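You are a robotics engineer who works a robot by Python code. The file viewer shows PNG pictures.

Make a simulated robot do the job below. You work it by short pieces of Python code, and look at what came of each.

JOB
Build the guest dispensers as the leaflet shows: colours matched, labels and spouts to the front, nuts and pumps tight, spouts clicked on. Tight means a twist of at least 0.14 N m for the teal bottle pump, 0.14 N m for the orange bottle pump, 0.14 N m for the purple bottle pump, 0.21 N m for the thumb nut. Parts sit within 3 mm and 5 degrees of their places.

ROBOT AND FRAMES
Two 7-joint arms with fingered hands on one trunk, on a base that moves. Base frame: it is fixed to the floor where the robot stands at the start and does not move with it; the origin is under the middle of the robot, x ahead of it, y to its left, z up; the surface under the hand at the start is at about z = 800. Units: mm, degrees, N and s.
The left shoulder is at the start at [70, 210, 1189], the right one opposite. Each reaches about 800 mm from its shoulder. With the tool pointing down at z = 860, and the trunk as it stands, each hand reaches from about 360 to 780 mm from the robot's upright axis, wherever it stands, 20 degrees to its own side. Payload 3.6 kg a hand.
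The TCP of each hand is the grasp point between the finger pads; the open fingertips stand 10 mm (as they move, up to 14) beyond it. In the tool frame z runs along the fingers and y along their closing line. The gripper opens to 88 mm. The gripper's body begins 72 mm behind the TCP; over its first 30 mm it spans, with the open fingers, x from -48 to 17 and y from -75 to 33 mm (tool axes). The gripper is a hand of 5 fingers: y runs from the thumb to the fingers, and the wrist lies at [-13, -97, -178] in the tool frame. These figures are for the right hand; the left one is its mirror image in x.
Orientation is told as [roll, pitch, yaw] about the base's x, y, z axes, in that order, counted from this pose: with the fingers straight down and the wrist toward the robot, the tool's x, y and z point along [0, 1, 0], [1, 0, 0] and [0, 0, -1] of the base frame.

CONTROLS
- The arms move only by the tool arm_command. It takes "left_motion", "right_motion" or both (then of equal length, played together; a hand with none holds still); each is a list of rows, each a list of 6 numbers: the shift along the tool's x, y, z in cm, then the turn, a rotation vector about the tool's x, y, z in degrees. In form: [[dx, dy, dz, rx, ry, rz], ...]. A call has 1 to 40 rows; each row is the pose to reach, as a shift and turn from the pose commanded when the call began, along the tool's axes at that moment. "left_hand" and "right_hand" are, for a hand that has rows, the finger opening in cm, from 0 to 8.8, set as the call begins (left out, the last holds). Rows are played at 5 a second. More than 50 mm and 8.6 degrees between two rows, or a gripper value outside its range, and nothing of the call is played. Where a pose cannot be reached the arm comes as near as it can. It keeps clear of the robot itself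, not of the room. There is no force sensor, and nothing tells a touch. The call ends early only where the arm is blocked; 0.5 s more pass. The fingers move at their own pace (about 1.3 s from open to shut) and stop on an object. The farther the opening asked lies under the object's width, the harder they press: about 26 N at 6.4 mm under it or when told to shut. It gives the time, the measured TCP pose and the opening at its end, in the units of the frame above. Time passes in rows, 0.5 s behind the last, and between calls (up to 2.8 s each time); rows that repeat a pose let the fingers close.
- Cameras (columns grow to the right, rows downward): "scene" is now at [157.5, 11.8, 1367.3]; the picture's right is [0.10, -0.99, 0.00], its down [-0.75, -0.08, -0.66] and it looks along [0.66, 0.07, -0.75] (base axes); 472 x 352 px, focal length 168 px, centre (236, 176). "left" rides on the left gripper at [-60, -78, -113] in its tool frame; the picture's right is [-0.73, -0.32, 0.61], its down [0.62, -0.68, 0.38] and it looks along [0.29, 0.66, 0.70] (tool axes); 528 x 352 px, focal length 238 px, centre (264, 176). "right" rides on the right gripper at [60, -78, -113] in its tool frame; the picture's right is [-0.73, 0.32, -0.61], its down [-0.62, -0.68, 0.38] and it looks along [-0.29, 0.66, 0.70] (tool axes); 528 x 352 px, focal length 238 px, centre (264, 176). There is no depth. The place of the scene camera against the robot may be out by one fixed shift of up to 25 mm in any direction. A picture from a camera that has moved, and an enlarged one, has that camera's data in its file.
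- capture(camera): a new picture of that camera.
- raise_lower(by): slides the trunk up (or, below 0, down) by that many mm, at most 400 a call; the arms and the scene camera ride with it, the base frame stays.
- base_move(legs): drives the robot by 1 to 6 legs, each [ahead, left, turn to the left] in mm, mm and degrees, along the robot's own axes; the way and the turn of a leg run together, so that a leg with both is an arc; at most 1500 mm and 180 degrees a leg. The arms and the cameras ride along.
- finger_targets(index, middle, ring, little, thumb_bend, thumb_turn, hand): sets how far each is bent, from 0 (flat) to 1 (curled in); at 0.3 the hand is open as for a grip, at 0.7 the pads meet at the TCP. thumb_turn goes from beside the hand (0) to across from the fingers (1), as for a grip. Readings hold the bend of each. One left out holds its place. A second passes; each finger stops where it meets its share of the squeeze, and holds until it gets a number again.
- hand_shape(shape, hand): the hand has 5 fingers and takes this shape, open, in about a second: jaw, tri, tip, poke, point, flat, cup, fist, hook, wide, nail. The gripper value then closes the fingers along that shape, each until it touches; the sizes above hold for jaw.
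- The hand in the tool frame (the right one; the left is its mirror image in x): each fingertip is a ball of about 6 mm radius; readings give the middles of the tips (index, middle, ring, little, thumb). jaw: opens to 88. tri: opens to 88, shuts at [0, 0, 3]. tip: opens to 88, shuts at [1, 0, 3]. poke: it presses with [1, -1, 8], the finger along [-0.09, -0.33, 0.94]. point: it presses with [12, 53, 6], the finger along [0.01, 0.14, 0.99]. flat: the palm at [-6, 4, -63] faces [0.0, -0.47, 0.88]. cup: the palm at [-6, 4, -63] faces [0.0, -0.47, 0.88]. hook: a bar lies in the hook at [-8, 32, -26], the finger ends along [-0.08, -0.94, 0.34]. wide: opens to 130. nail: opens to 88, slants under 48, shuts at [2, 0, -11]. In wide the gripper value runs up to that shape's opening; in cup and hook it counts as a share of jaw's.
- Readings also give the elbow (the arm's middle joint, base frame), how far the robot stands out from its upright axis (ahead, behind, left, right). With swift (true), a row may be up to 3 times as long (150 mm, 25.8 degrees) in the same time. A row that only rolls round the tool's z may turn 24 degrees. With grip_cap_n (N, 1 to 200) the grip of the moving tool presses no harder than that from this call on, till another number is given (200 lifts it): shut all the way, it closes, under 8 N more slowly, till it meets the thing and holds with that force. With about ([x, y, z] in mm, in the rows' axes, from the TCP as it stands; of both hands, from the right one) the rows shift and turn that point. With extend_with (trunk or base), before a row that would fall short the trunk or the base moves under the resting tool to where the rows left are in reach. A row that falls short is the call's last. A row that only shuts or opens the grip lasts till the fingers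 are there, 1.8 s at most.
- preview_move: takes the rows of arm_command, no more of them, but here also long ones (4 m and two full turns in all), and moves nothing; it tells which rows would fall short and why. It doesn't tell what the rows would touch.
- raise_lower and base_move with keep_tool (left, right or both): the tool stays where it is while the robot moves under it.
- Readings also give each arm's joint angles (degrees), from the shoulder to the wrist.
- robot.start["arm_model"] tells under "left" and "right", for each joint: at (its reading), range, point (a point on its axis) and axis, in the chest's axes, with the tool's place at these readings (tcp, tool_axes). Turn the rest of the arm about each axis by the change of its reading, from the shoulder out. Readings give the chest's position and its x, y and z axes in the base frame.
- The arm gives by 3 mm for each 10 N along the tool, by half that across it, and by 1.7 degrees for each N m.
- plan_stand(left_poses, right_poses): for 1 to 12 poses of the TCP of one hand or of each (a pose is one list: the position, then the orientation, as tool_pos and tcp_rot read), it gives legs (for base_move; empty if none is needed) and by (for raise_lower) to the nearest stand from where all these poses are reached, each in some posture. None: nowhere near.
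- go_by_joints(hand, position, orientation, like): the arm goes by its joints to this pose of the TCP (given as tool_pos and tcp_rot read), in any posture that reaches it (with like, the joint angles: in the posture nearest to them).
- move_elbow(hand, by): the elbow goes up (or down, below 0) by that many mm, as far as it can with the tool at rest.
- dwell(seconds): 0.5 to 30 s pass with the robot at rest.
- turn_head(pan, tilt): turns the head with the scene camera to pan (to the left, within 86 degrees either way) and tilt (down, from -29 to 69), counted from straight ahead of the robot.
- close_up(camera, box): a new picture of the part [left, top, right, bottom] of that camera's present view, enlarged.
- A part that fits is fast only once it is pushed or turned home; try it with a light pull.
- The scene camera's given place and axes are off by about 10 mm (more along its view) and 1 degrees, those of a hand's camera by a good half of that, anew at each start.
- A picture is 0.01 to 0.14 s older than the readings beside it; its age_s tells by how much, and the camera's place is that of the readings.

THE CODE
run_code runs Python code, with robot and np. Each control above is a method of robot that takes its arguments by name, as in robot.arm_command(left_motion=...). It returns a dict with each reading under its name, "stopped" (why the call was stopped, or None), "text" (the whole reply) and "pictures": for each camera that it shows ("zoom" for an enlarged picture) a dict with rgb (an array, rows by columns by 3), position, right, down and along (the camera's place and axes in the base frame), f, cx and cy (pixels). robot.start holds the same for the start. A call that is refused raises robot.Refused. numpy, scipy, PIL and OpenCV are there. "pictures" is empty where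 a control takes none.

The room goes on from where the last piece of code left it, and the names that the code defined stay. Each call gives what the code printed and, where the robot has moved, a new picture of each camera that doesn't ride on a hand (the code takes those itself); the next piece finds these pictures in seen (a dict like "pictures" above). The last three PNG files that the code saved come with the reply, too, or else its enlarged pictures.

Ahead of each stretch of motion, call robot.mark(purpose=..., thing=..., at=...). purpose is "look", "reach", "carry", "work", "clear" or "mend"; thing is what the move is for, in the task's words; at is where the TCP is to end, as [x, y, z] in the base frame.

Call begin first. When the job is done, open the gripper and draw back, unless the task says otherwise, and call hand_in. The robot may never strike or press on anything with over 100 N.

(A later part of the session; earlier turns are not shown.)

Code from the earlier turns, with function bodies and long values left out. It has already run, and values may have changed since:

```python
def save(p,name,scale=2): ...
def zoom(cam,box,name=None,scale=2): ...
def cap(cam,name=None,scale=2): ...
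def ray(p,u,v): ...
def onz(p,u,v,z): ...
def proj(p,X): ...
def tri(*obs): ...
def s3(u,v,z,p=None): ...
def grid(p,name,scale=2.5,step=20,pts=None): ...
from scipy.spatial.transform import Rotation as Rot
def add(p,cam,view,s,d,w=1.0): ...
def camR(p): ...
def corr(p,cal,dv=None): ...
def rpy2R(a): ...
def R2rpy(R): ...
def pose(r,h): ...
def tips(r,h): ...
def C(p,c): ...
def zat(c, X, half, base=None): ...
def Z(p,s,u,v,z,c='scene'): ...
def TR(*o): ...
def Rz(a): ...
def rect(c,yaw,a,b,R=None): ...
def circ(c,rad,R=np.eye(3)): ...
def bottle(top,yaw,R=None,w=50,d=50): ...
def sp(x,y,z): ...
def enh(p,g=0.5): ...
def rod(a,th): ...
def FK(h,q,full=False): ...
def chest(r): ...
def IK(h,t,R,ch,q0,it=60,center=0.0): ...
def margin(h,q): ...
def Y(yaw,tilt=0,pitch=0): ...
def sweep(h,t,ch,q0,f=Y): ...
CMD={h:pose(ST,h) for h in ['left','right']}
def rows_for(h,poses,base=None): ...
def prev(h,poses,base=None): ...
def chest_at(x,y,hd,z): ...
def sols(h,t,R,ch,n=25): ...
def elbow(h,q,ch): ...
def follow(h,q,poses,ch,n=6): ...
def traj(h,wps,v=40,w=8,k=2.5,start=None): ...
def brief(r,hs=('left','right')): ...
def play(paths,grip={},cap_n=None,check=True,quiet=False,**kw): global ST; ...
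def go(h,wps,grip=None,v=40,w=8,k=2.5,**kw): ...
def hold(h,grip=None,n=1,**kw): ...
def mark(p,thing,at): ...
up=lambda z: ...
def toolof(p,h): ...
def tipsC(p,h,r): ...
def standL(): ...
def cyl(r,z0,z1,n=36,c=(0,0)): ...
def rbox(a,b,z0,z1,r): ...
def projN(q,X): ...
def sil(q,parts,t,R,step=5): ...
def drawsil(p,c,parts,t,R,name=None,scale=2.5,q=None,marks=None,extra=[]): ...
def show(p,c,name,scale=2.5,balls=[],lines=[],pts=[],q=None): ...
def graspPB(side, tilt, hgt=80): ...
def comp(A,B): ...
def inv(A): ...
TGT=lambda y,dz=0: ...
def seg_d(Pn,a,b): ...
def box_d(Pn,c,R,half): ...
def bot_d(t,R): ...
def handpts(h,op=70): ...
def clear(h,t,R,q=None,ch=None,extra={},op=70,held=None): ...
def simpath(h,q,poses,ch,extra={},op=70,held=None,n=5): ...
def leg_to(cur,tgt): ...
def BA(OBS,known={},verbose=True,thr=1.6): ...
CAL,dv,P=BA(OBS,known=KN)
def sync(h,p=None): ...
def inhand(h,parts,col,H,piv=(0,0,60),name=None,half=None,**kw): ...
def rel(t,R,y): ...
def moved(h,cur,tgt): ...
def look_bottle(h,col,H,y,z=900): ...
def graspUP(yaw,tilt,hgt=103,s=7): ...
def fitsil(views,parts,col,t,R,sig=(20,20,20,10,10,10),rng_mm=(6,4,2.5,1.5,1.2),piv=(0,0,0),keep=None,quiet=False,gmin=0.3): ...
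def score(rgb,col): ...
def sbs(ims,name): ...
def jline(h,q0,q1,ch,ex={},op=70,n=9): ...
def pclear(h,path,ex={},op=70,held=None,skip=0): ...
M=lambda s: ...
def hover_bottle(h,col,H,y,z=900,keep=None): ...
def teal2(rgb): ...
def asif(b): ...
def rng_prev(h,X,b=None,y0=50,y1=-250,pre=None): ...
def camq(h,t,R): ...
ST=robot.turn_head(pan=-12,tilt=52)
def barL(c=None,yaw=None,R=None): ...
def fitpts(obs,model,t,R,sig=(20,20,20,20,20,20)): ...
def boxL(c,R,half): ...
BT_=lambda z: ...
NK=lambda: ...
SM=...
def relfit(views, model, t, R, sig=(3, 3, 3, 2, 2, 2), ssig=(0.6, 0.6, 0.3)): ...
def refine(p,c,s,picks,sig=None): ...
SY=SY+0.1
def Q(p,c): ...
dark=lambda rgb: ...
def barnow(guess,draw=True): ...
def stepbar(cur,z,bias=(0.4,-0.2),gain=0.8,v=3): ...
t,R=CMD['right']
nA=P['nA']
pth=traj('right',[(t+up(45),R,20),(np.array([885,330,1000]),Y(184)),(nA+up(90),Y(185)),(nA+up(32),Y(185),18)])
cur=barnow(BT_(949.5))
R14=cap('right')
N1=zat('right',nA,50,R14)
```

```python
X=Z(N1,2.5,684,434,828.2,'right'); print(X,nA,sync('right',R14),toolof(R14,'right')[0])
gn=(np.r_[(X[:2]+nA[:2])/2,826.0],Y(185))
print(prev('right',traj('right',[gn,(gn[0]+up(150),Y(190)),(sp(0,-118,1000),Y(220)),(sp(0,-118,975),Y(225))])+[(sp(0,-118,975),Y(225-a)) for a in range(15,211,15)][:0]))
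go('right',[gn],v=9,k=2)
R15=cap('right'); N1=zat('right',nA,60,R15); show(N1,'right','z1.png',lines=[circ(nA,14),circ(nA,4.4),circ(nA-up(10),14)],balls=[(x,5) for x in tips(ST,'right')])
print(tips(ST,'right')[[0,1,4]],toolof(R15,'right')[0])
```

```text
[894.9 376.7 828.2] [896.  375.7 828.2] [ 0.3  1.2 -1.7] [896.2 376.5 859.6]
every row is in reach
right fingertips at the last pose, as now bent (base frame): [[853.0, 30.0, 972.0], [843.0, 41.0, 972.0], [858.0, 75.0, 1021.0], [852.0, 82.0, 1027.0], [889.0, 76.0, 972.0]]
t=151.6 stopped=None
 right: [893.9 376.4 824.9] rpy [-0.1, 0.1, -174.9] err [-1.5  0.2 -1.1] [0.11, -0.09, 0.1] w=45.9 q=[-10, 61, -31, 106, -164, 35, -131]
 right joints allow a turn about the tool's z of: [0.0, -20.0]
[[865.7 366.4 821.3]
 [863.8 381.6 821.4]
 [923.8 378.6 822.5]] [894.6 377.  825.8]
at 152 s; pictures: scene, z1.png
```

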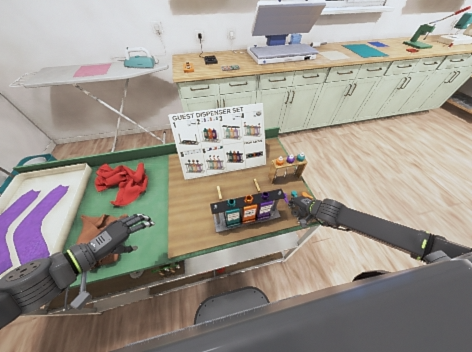

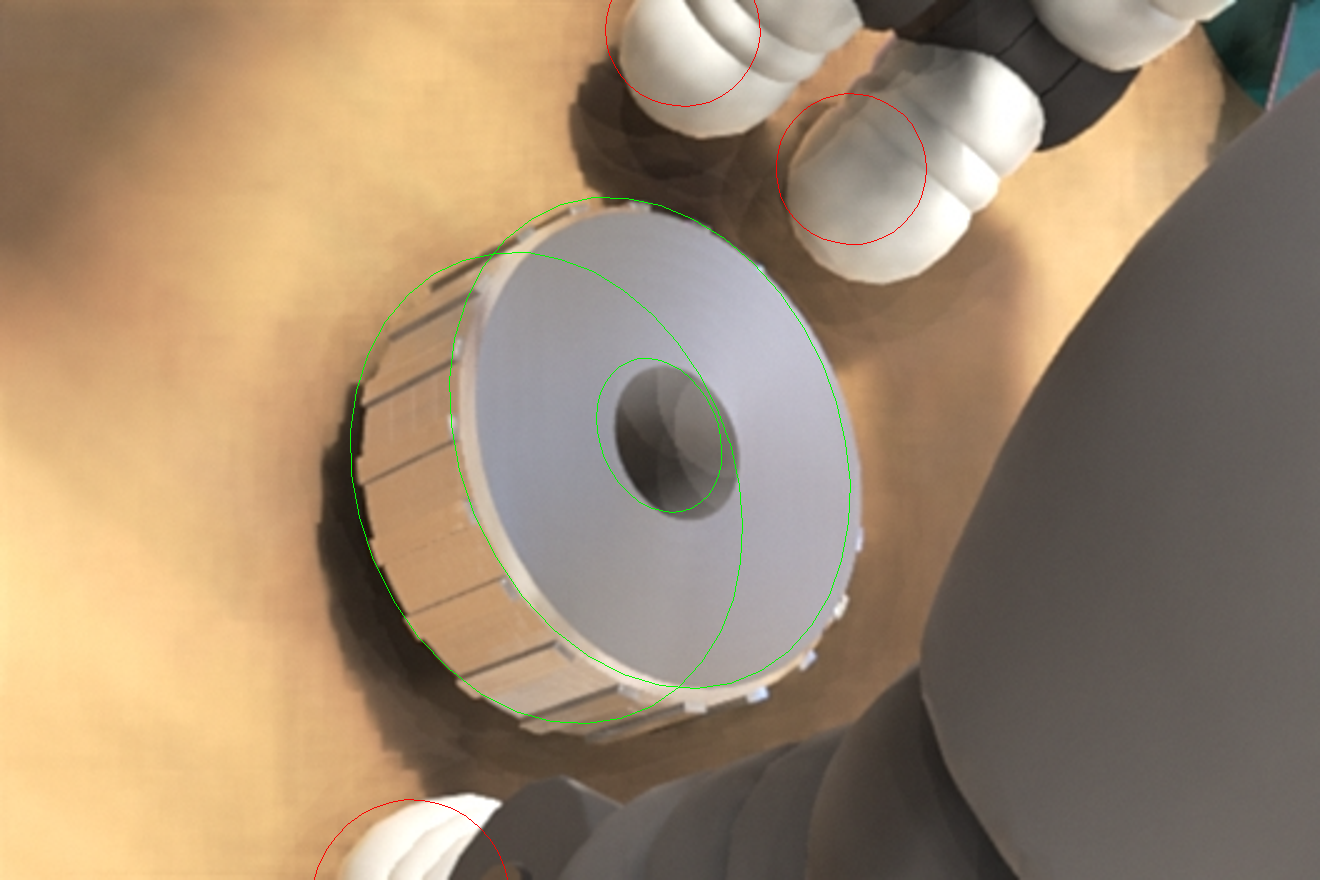

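```python
g=(gn[0]+[0.7,0,0.6],gn[1])
play({'right':[g]*4},{'right':0},cap_n=8,quiet=True); print(ST['right_fingertips'],ST['right_gripper_width'])
mark('carry','thumb nut',sp(0,-118,975))
go('right',[(g[0]+up(16),g[1])],v=8,k=1.5); print(ST['right_fingertips'])
R16=cap('right'); N2=zat('right',CMD['right'][0],60,R16); X=comp(toolof(R16,'right'),(np.array([0,0,-2.]),None))[0] if False else toolof(R16,'right')[0]+up(2)
show(N2,'right','z1.png',lines=[circ(X,14),circ(X,4.4),circ(X-up(10),14)],balls=[(x,5) for x in tips(ST,'right')])
N3=zat('left',X,44); show(N3,'left','z2.png',lines=[circ(X,14),circ(X-up(10),14),circ(X-up(16),9)])
```

```text
[[7.7, 16.1, 3.4], [-7.9, 15.2, 2.8], [-20.9, -6.2, -51.1], [-30.2, -6.9, -57.1], [-0.2, -17.8, 2.1]] 20.2
t=155.1 stopped=None
 right: [896.1 377.1 842.7] rpy [-0.1, 0.1, -175.0] err [-0.   0.9  0.1] [0.11, -0.09, 0.0] w=20.6 q=[-11, 64, -30, 110, -163, 36, -130]
 right joints allow a turn about the tool's z of: [10.0, -20.0]
[[8.5, 16.1, 4.5], [-7.9, 15.2, 2.8], [-21.9, -3.8, -54.4], [-31.2, -4.9, -58.9], [-0.2, -17.8, 2.1]]
at 155 s; pictures: scene, z1.png, z2.png
```

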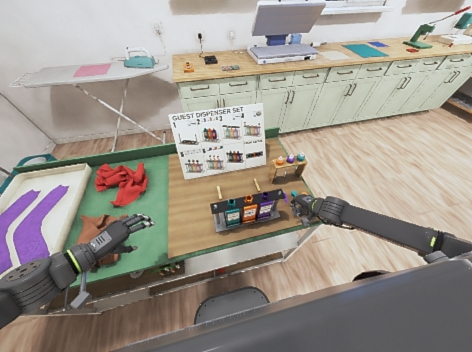

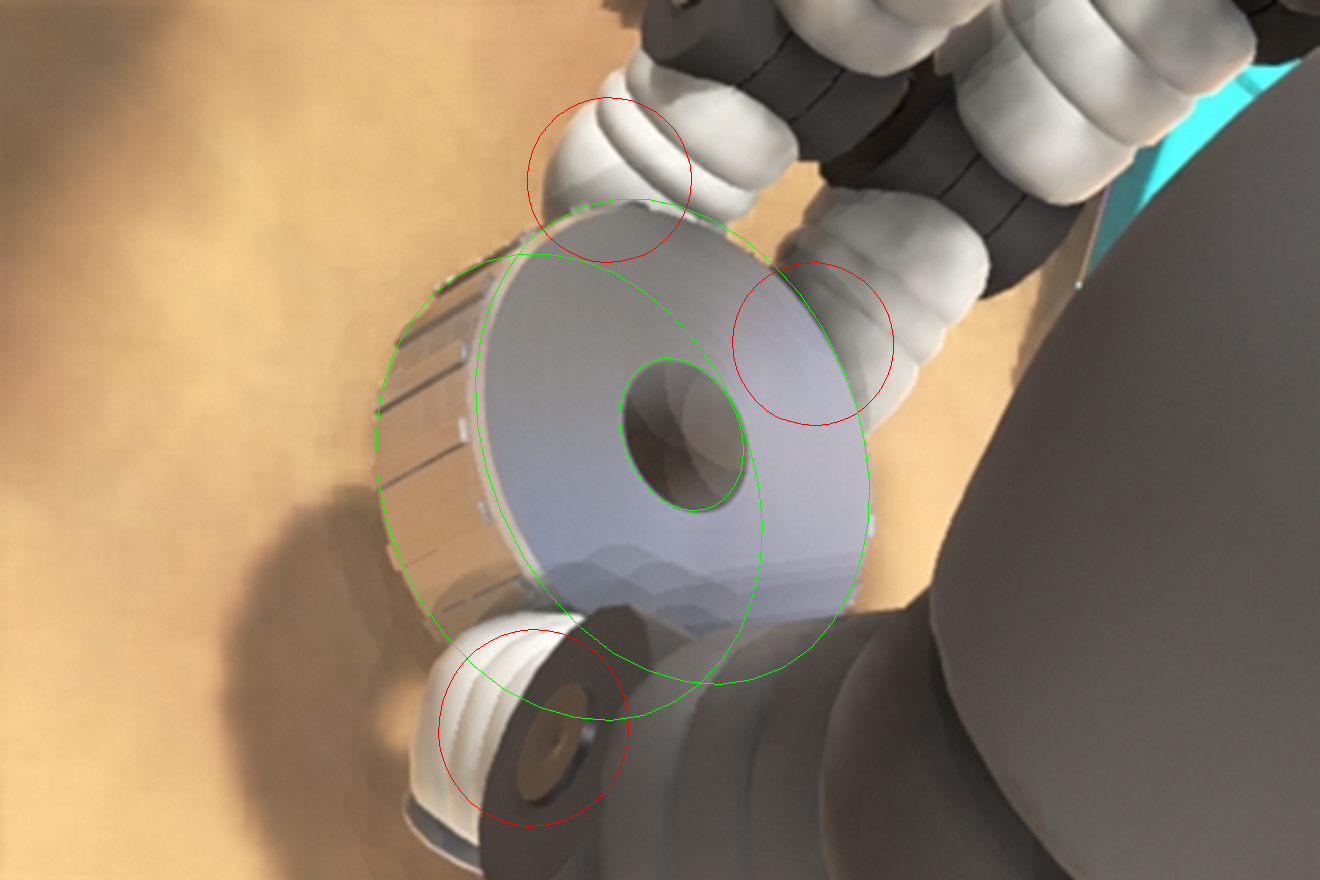

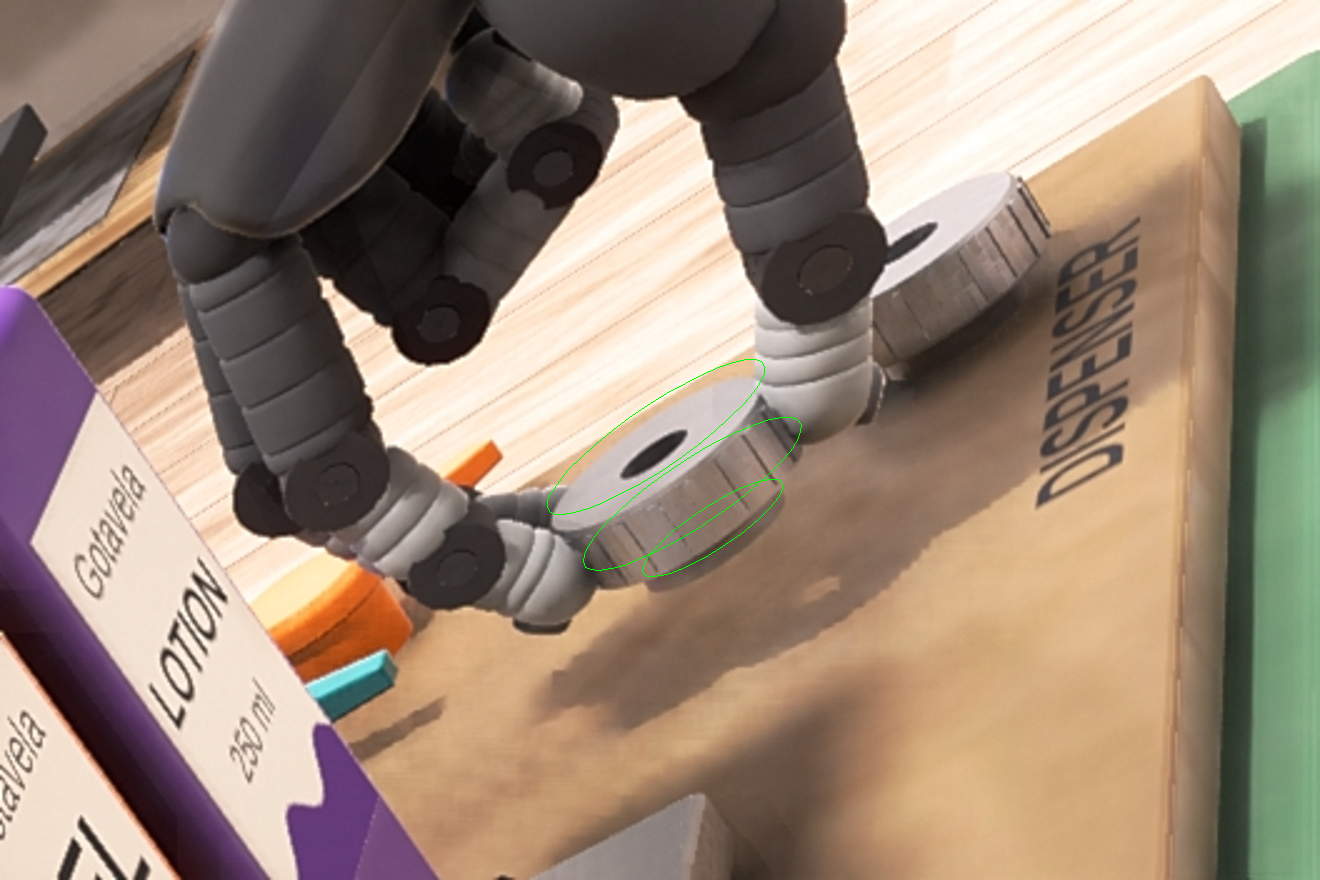

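```python
sync('right',R16); t,R=CMD['right']
w=[(t+[8,0,120],Y(188),30),(sp(20,120,1010),Y(198)),(sp(5,-100,1005),Y(222)),(sp(0,-118,981),Y(225),10)]
go('right',w,v=35)
print(ST['right_fingertips'])
def nutL(X,R=np.eye(3)): return [circ(X,14,R),circ(X,4.4,R),circ(X-10*R[:,2],14,R),circ(X-16*R[:,2],9,R)]
def studL(y): return [circ(sp(0,y,961.5),3.3),circ(sp(0,y,949.5),4.6)]
R17=cap('right'); X=toolof(R17,'right')[0]+up(2); print(comp(inv(BT_(0)),(X,np.eye(3)))[0])
N2=zat('right',X-up(10),70,R17); show(N2,'right','z1.png',lines=nutL(X)+studL(-118)+barL(sp(0,0,949.5),SY))
N3=zat('left',sp(0,-118,965),44); show(N3,'left','z2.png',lines=nutL(X)+studL(-118)+barL(sp(0,0,949.5),SY))
N4=zat('scene',sp(0,-118,965),20); show(N4,'scene','z3.png',lines=nutL(X)+studL(-118)+barL(sp(0,0,949.5),SY))
```

```text
t=159.3 stopped=None
 right: [869.8  53.8 982.6] rpy [0.0, 0.1, -135.3] err [ 0.4 -3.   1.6] [0.07, -0.07, -0.3] w=21.7 q=[49, 36, -76, 122, -146, 67, -142]
 right joints allow a turn about the tool's z of: [20.0, -20.0]
[[6.4, 16.1, 3.2], [-7.9, 15.2, 2.8], [-21.9, -3.8, -54.4], [-31.2, -4.9, -58.9], [-0.2, -17.8, 2.1]]
[   0.8 -121.3  985.1]
at 159 s; pictures: scene, z1.png, z2.png, z3.png
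```

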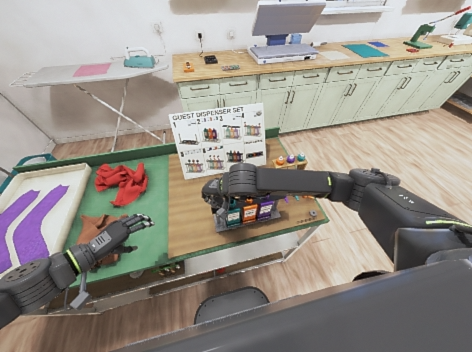

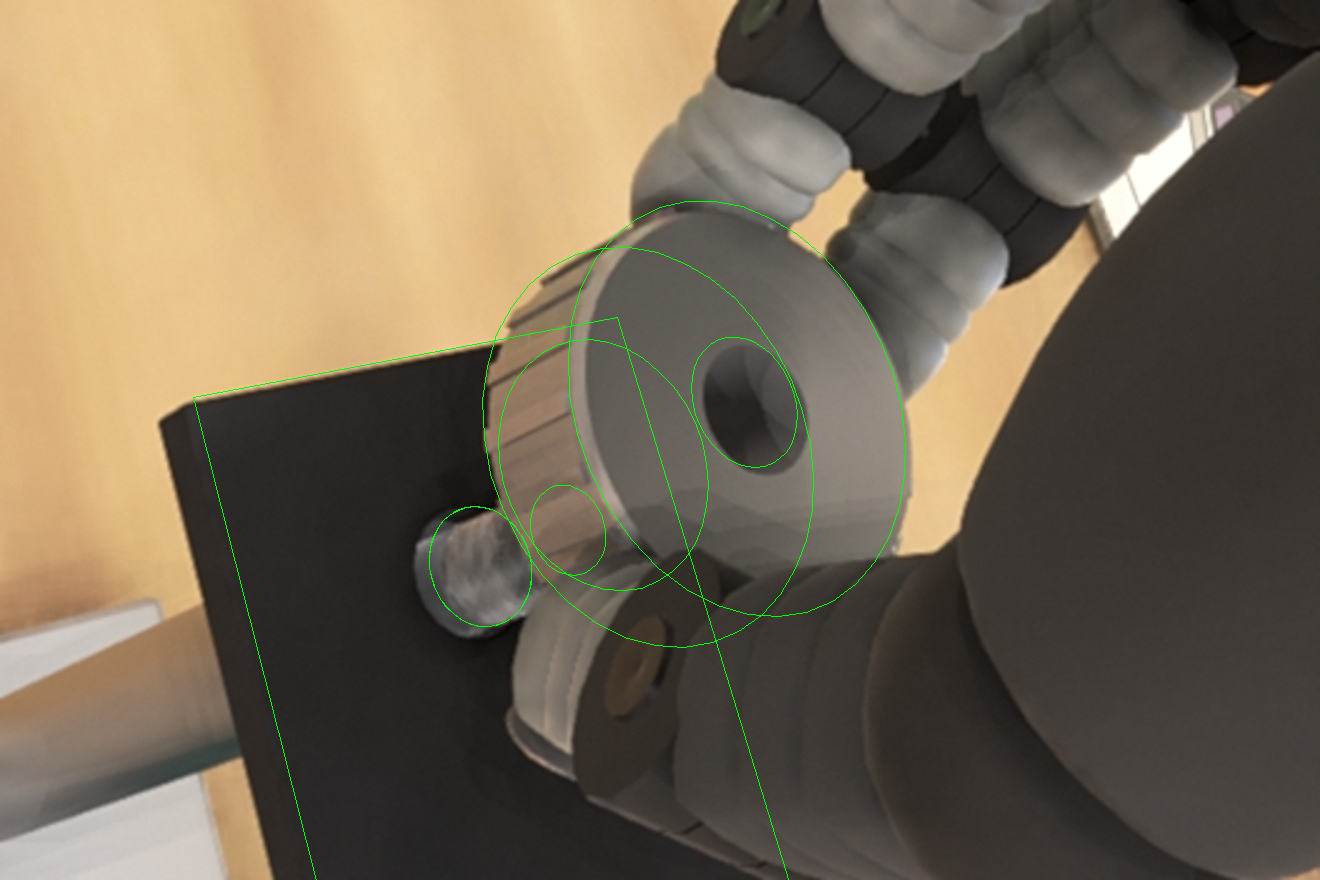

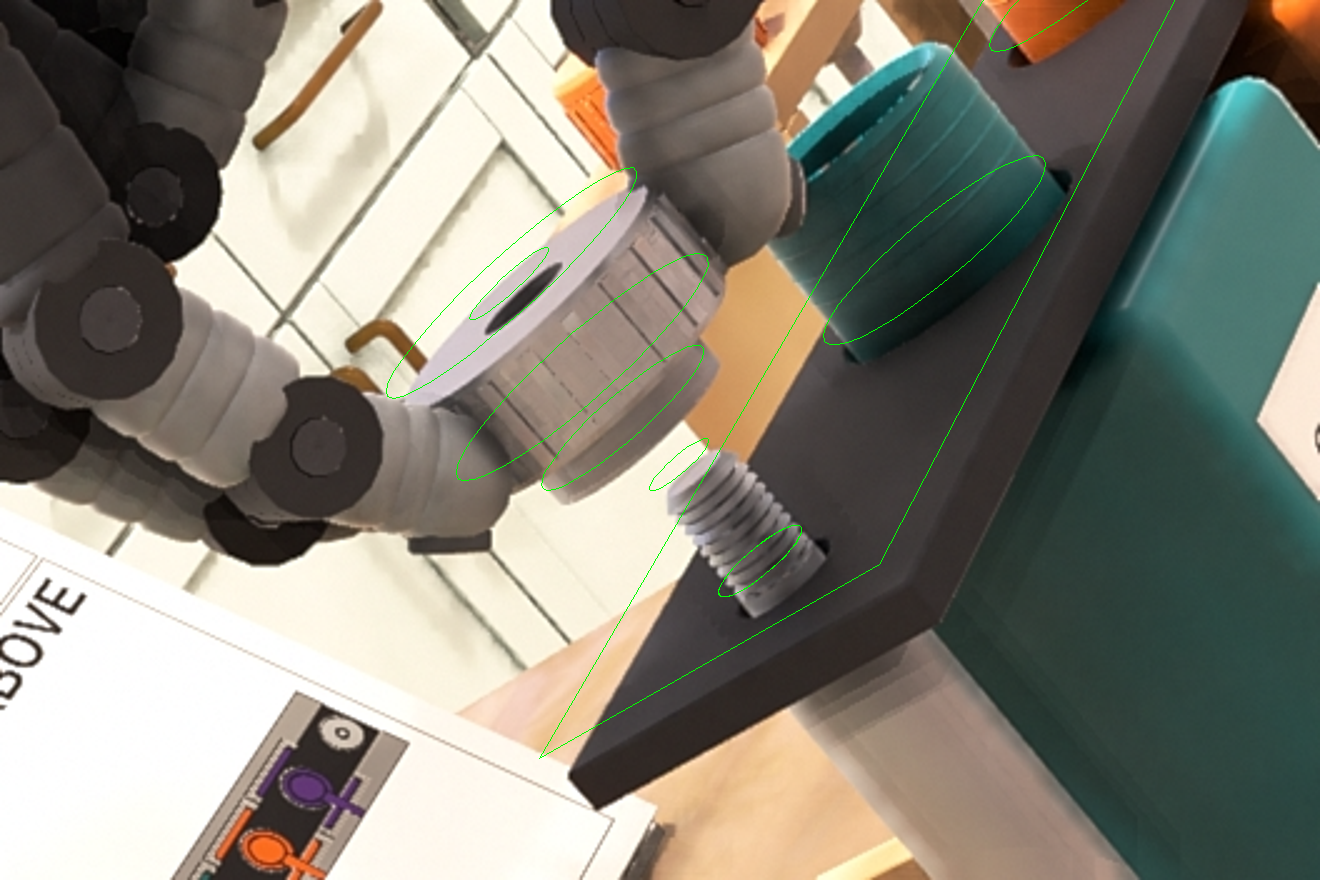

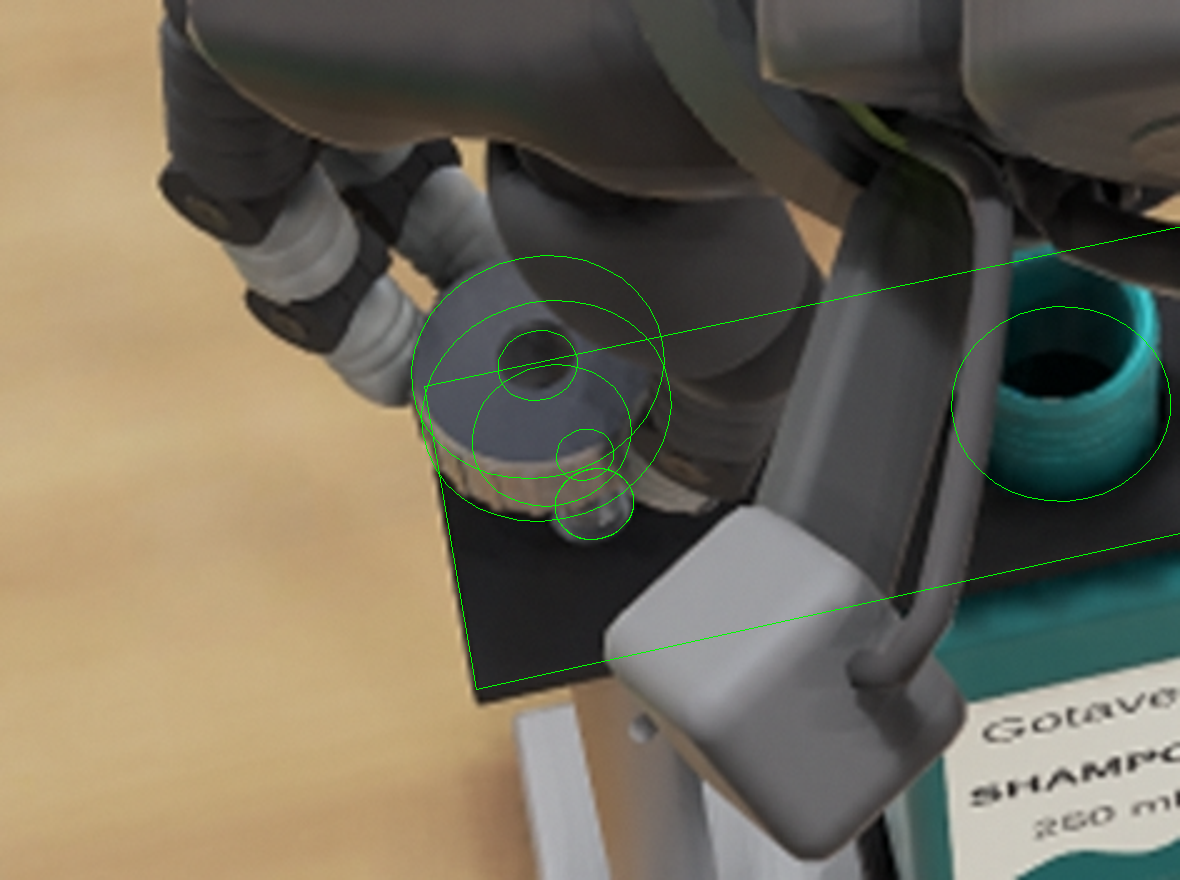

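```python
SM.update(sL=(0,-118,949.3),sR=(0,118,949.3))
NM=dict(top=(0,0,0),hub=(0,0,-16))
Rl=relfit([(N2,'right',2.5,dict(top=(755,410)),dict(sL=(472,570)),.4),(N3,'left',2.5,dict(top=(524,298),hub=(637,436)),dict(PL=(694,478),sL=(783,579)),.5),(N4,'scene',2.5,dict(top=(539,354)),dict(sL=(591,508)),.5)],NM,X,np.eye(3),sig=(3,3,3,1,1,.1))
def strokeprev(h,n=14,step=-15,dz=0,pre=[]):
    t,R=pre[-1] if pre else CMD[h]; tx=prev(h,pre+[(t+up(dz),Rz(step*i)@R) for i in range(1,n+1)]); return tx[:230]
print(strokeprev('right'),ST['right_elbow'])
```

```text
max res 1.2 stand shift [0.16, -0.21, 0.08] | obj in stand [-0.37, -120.46, 985.03] [-0.11, -0.11, -1.73] sd [0.55, 0.45, 0.33, 0.94, 0.88, 0.1]
right hand would fall short: row 13, 14 (row 13: joint 3, 5 at its end (1 is at the shoulder); short by 2.0 mm and 124.0 degrees; another posture of the arm reaches the last pose; with extend_with the robot looks for a place from  [1007.9, 413.7, 1142.2]
at 159 s; pictures: scene
```

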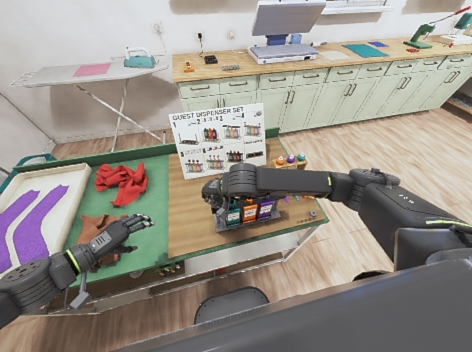

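```python
def nudge(h,d,v=3,yaw=0,**kw):
    t,R=CMD[h]; return go(h,[(t+Rz(SY)@np.array(d,float),Rz(yaw)@R)],v=v,k=1.5,**kw)
nudge('right',[0.4,2.5,-5.8])
def nutviews(y,top,sc=True):
    R_=cap('right'); X=sp(0,y,top); L=nutL(X)+studL(y)+barL(sp(0,0,949.3),SY)
    a=zat('right',X-up(8),60,R_); b=zat('left',sp(0,y,962),44); c=zat('scene',sp(0,y,962),20)
    show(a,'right','z1.png',lines=L);show(b,'left','z2.png',lines=L);show(c,'scene','z3.png',lines=L); return a,b,c
N2,N3,N4=nutviews(-118,979.2)
```

```text
t=160.4 stopped=None
 right: [869.6  55.2 976.6] rpy [0.0, 0.2, -135.4] err [-0.1 -4.1  1.4] [0.14, -0.14, -0.4] w=21.9 q=[48, 37, -76, 121, -146, 66, -142]
 right joints allow a turn about the tool's z of: [20.0, -20.0]
at 160 s; pictures: scene, z1.png, z2.png, z3.png
```

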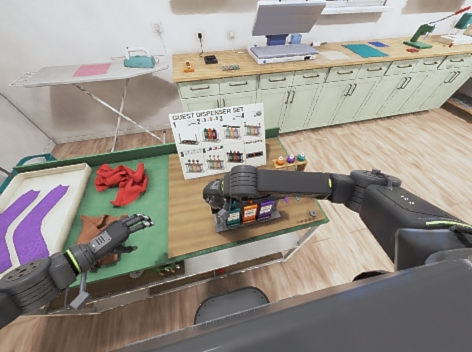

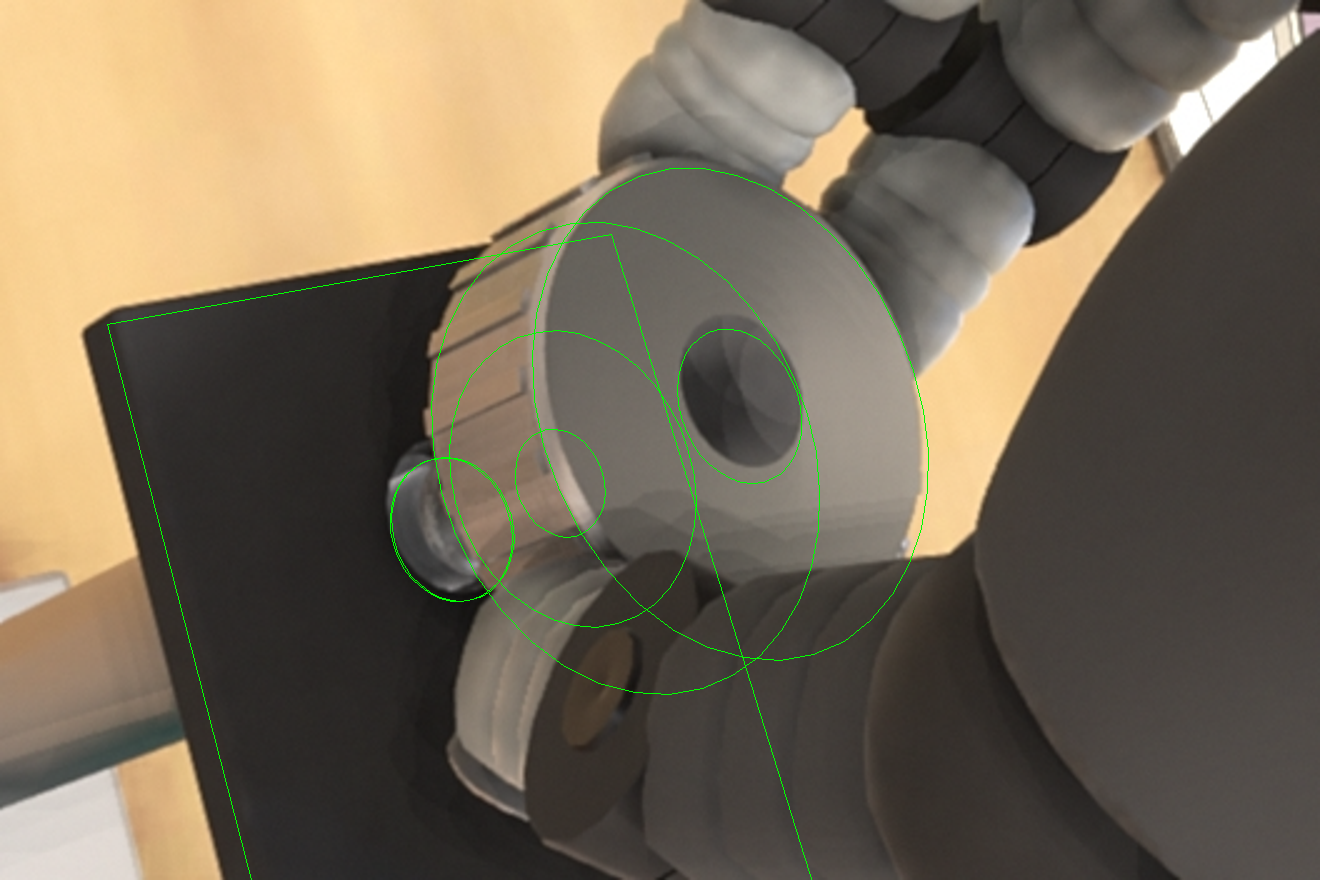

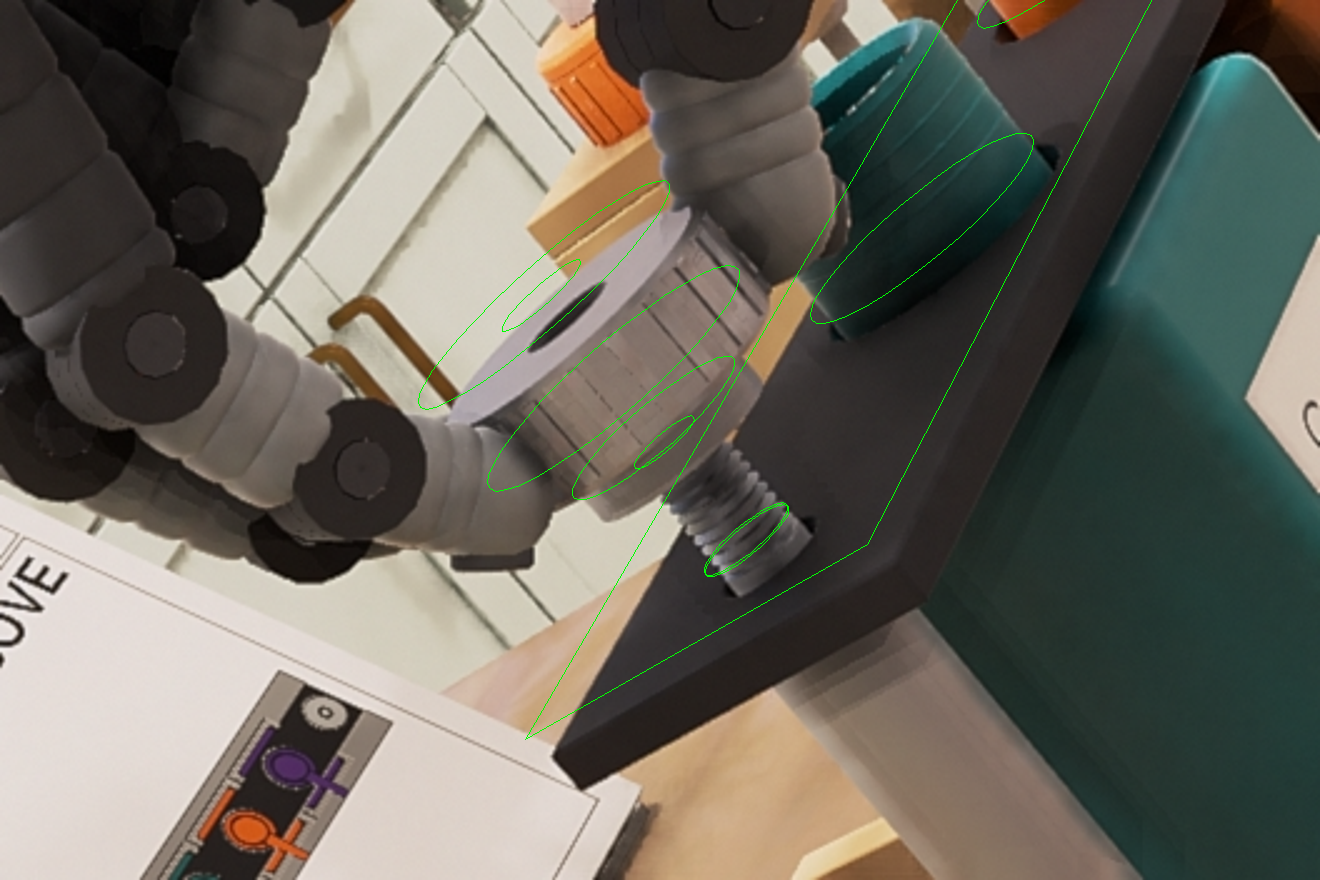

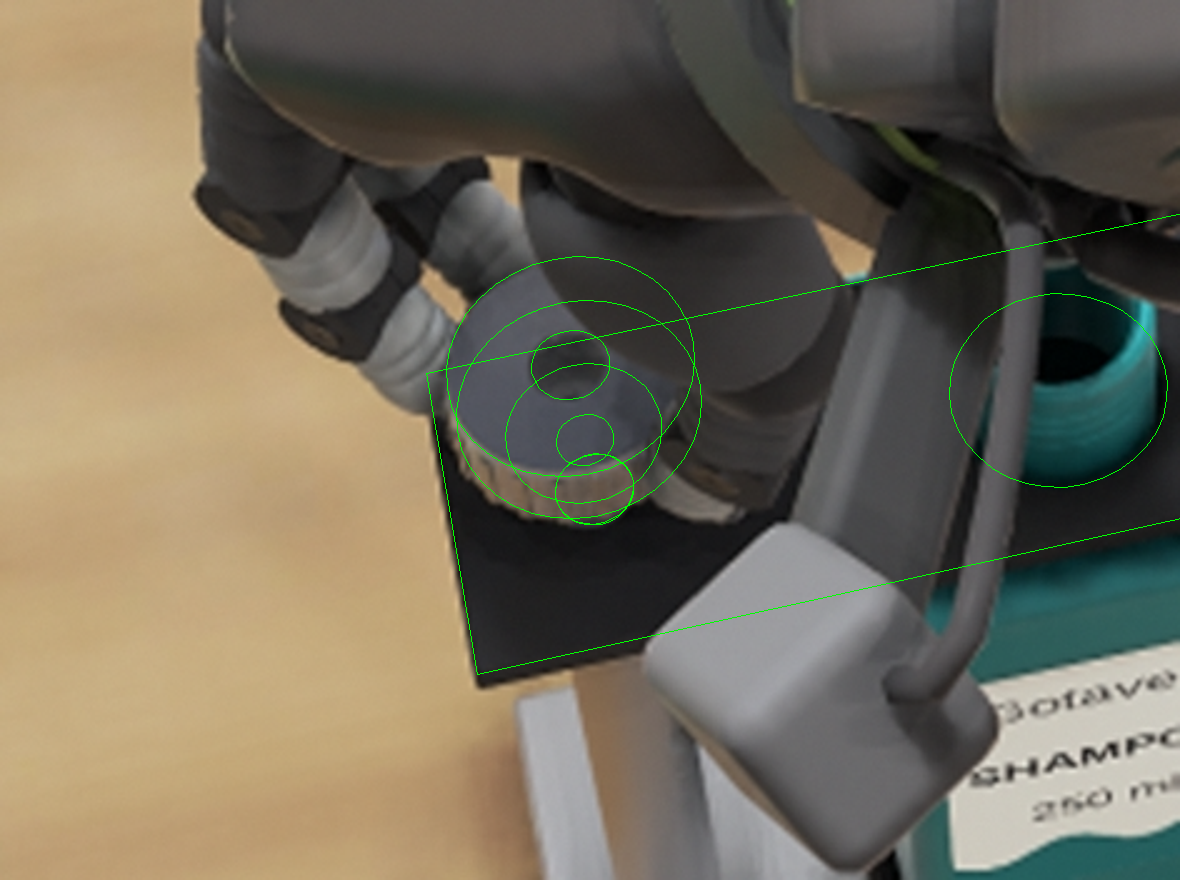

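```python
nudge('right',[0,0,-4.5],v=2)
print(ST['right_fingertips'])
N2,N3,N4=nutviews(-118,974.7)
```

```text
t=161.4 stopped=None
 right: [868.4  57.  970.8] rpy [0.1, 0.1, -135.3] err [-1.3 -2.3  0.1] [-0.0, -0.14, -0.3] w=21.6 q=[48, 36, -76, 120, -147, 65, -142]
 right joints allow a turn about the tool's z of: [20.0, -20.0]
[[6.4, 16.1, 3.2], [-7.9, 15.2, 2.8], [-21.9, -3.8, -54.4], [-31.2, -4.9, -58.9], [-0.2, -17.8, 2.1]]
at 161 s; pictures: scene, z1.png, z2.png, z3.png
```

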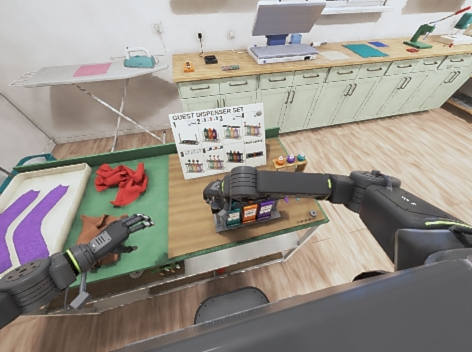

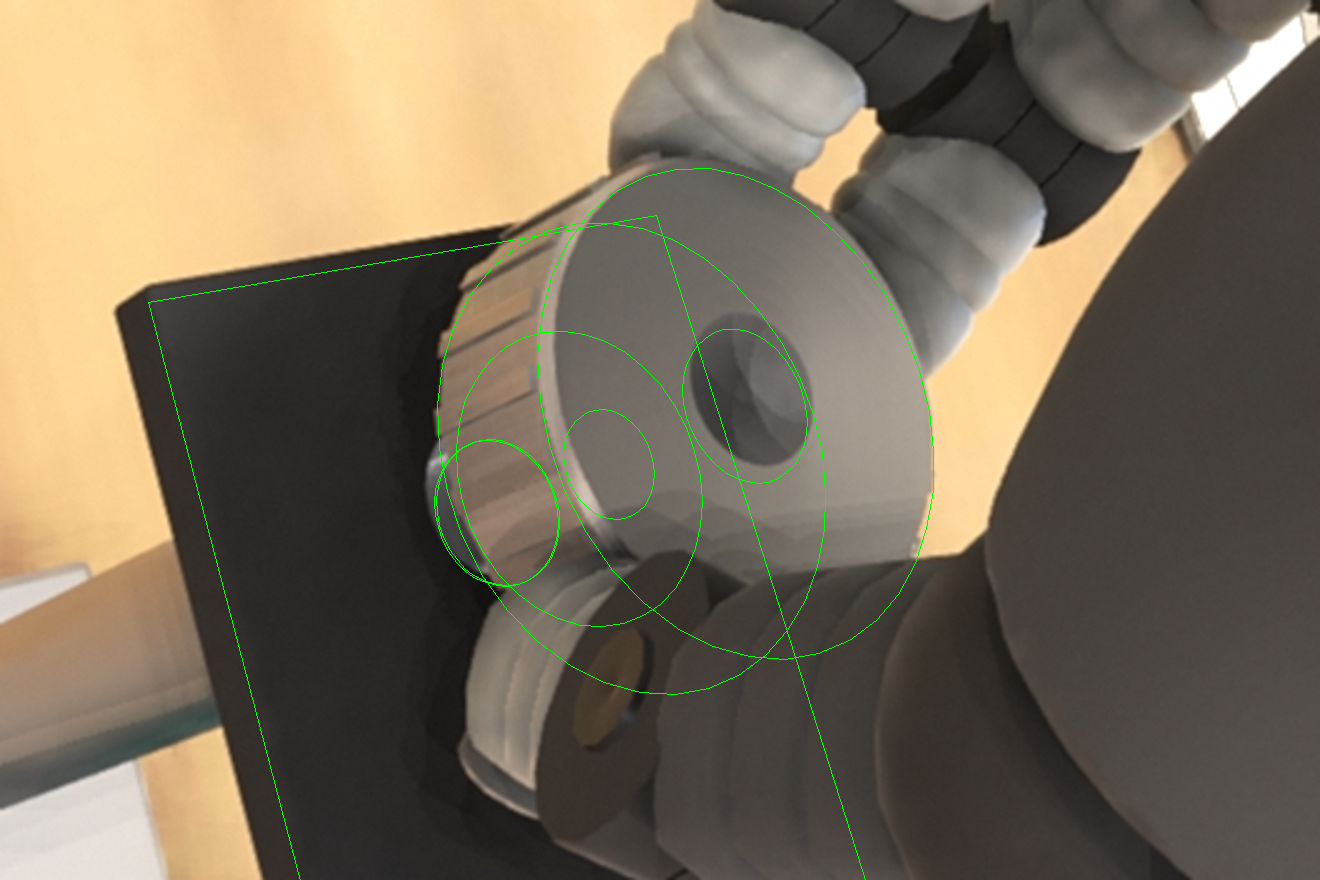

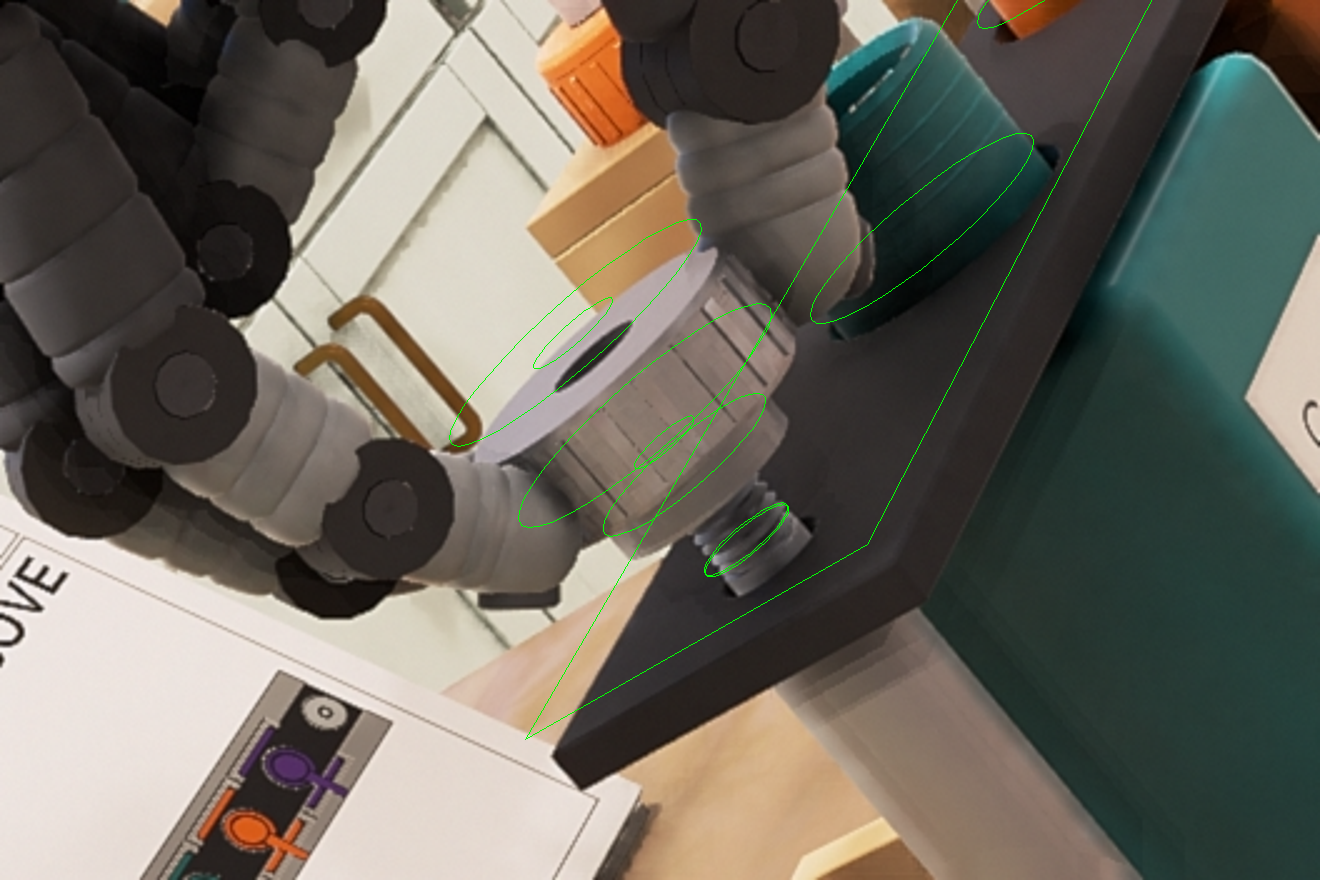

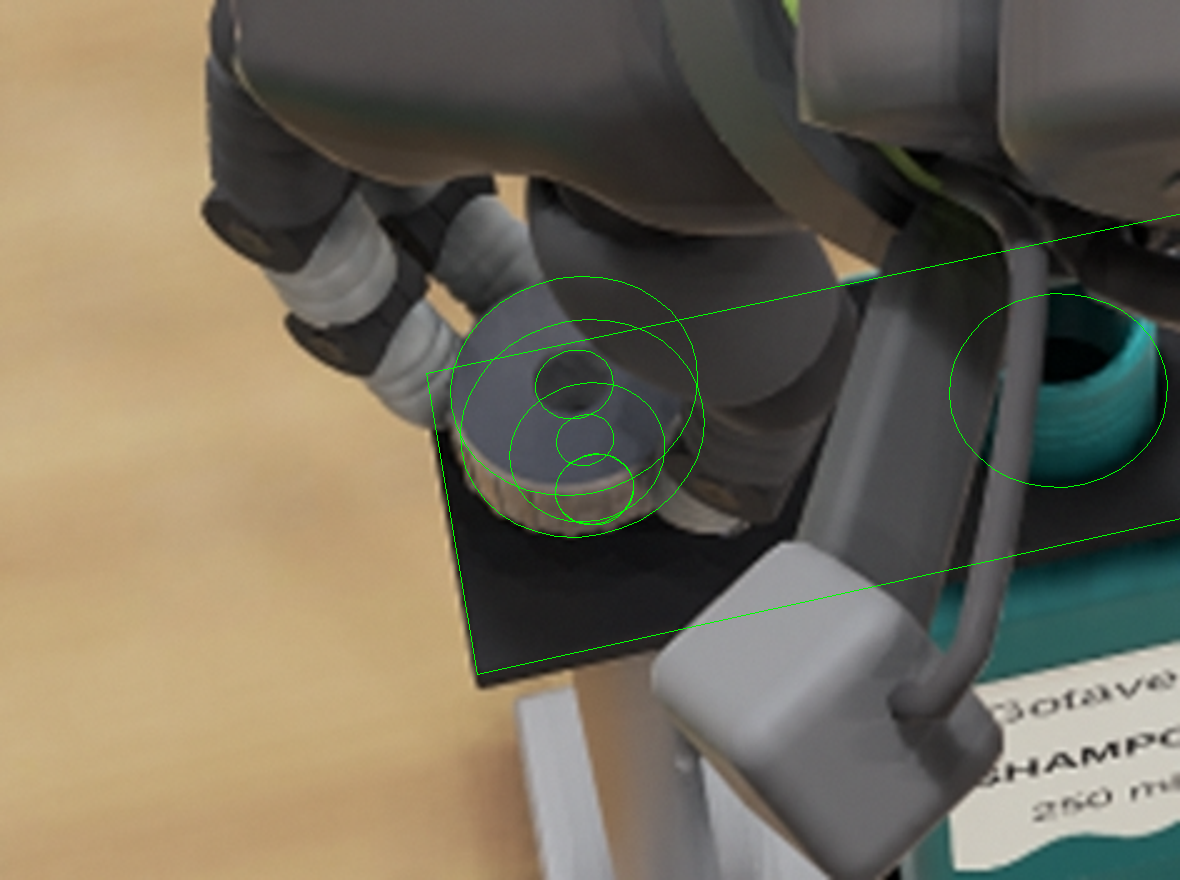

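```python
import inspect
v0=nutviews(-118,974.7)
print(ST['text'])
print(NM); print(SM)
```

```text
time: 161.4
left_tool_pos: [934.4, -160.1, 988.1]
left_tcp_rot: [0.1, -29.7, 130.0]
left_gripper_width: 71.4
left_shape: jaw
left_bend: [0.38, 0.38, 0.38, 0.38, 0.38, 0.98]
left_fingertips: [[-5.3, 41.9, 4.2], [9.9, 40.8, 3.3], [22.7, 41.5, 0.9], [35.8, 42.1, -13.2], [0.1, -41.8, 3.4]]
left_joint angles: [-35.2, 78.0, -8.6, 129.0, 163.6, -5.3, -114.8]
left_elbow: [1236.2, -460.8, 1238.9]
right_tool_pos: [868.4, 57.0, 970.8]
right_tcp_rot: [0.1, 0.1, -135.3]
right_gripper_width: 21.6
right_shape: tri
right_bend: [0.61, 0.62, 1.0, 1.0, 0.6, 1.0]
right_fingertips: [[6.4, 16.1, 3.2], [-7.9, 15.2, 2.8], [-21.9, -3.8, -54.4], [-31.2, -4.9, -58.9], [-0.2, -17.8, 2.1]]
right_joint angles: [48.0, 36.5, -76.1, 120.5, -146.7, 65.0, -142.1]
right_elbow: [1014.4, 416.1, 1139.5]
right joints allow a turn about the tool's z of: [20.0, -20.0]
trunk travel left (down, up): [-846.0, 94.0]
robot x, y, heading: [1283.0, 45.2, -179.6]
stands out: [467.0, 267.0, 584.0, 436.0]
chest position: [1282.6, 46.5, 1308.7]
chest axes: [[-1.0, -0.0093, -0.0017], [0.0093, -1.0, -0.0008], [-0.0017, -0.0009, 1.0]]
head pan, tilt: [-12.1, 51.9]
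{'top': (0, 0, 0), 'hub': (0, 0, -16)}
{'PL': (0, -118, 961.5), 'PR': (0, 118, 961.5), 'cFL': (37.7, -134.5, 823.3), 'cFR': (37.7, 134.5, 823.3), 'cBL': (-37.7, -134.5, 823.3), 'cBR': (-37.7, 134.5, 823.3), 'sL': (0, -118, 949.3), 'sR': (0, 118, 949.3)}
at 161 s; pictures: z1.png, z2.png, z3.png
```

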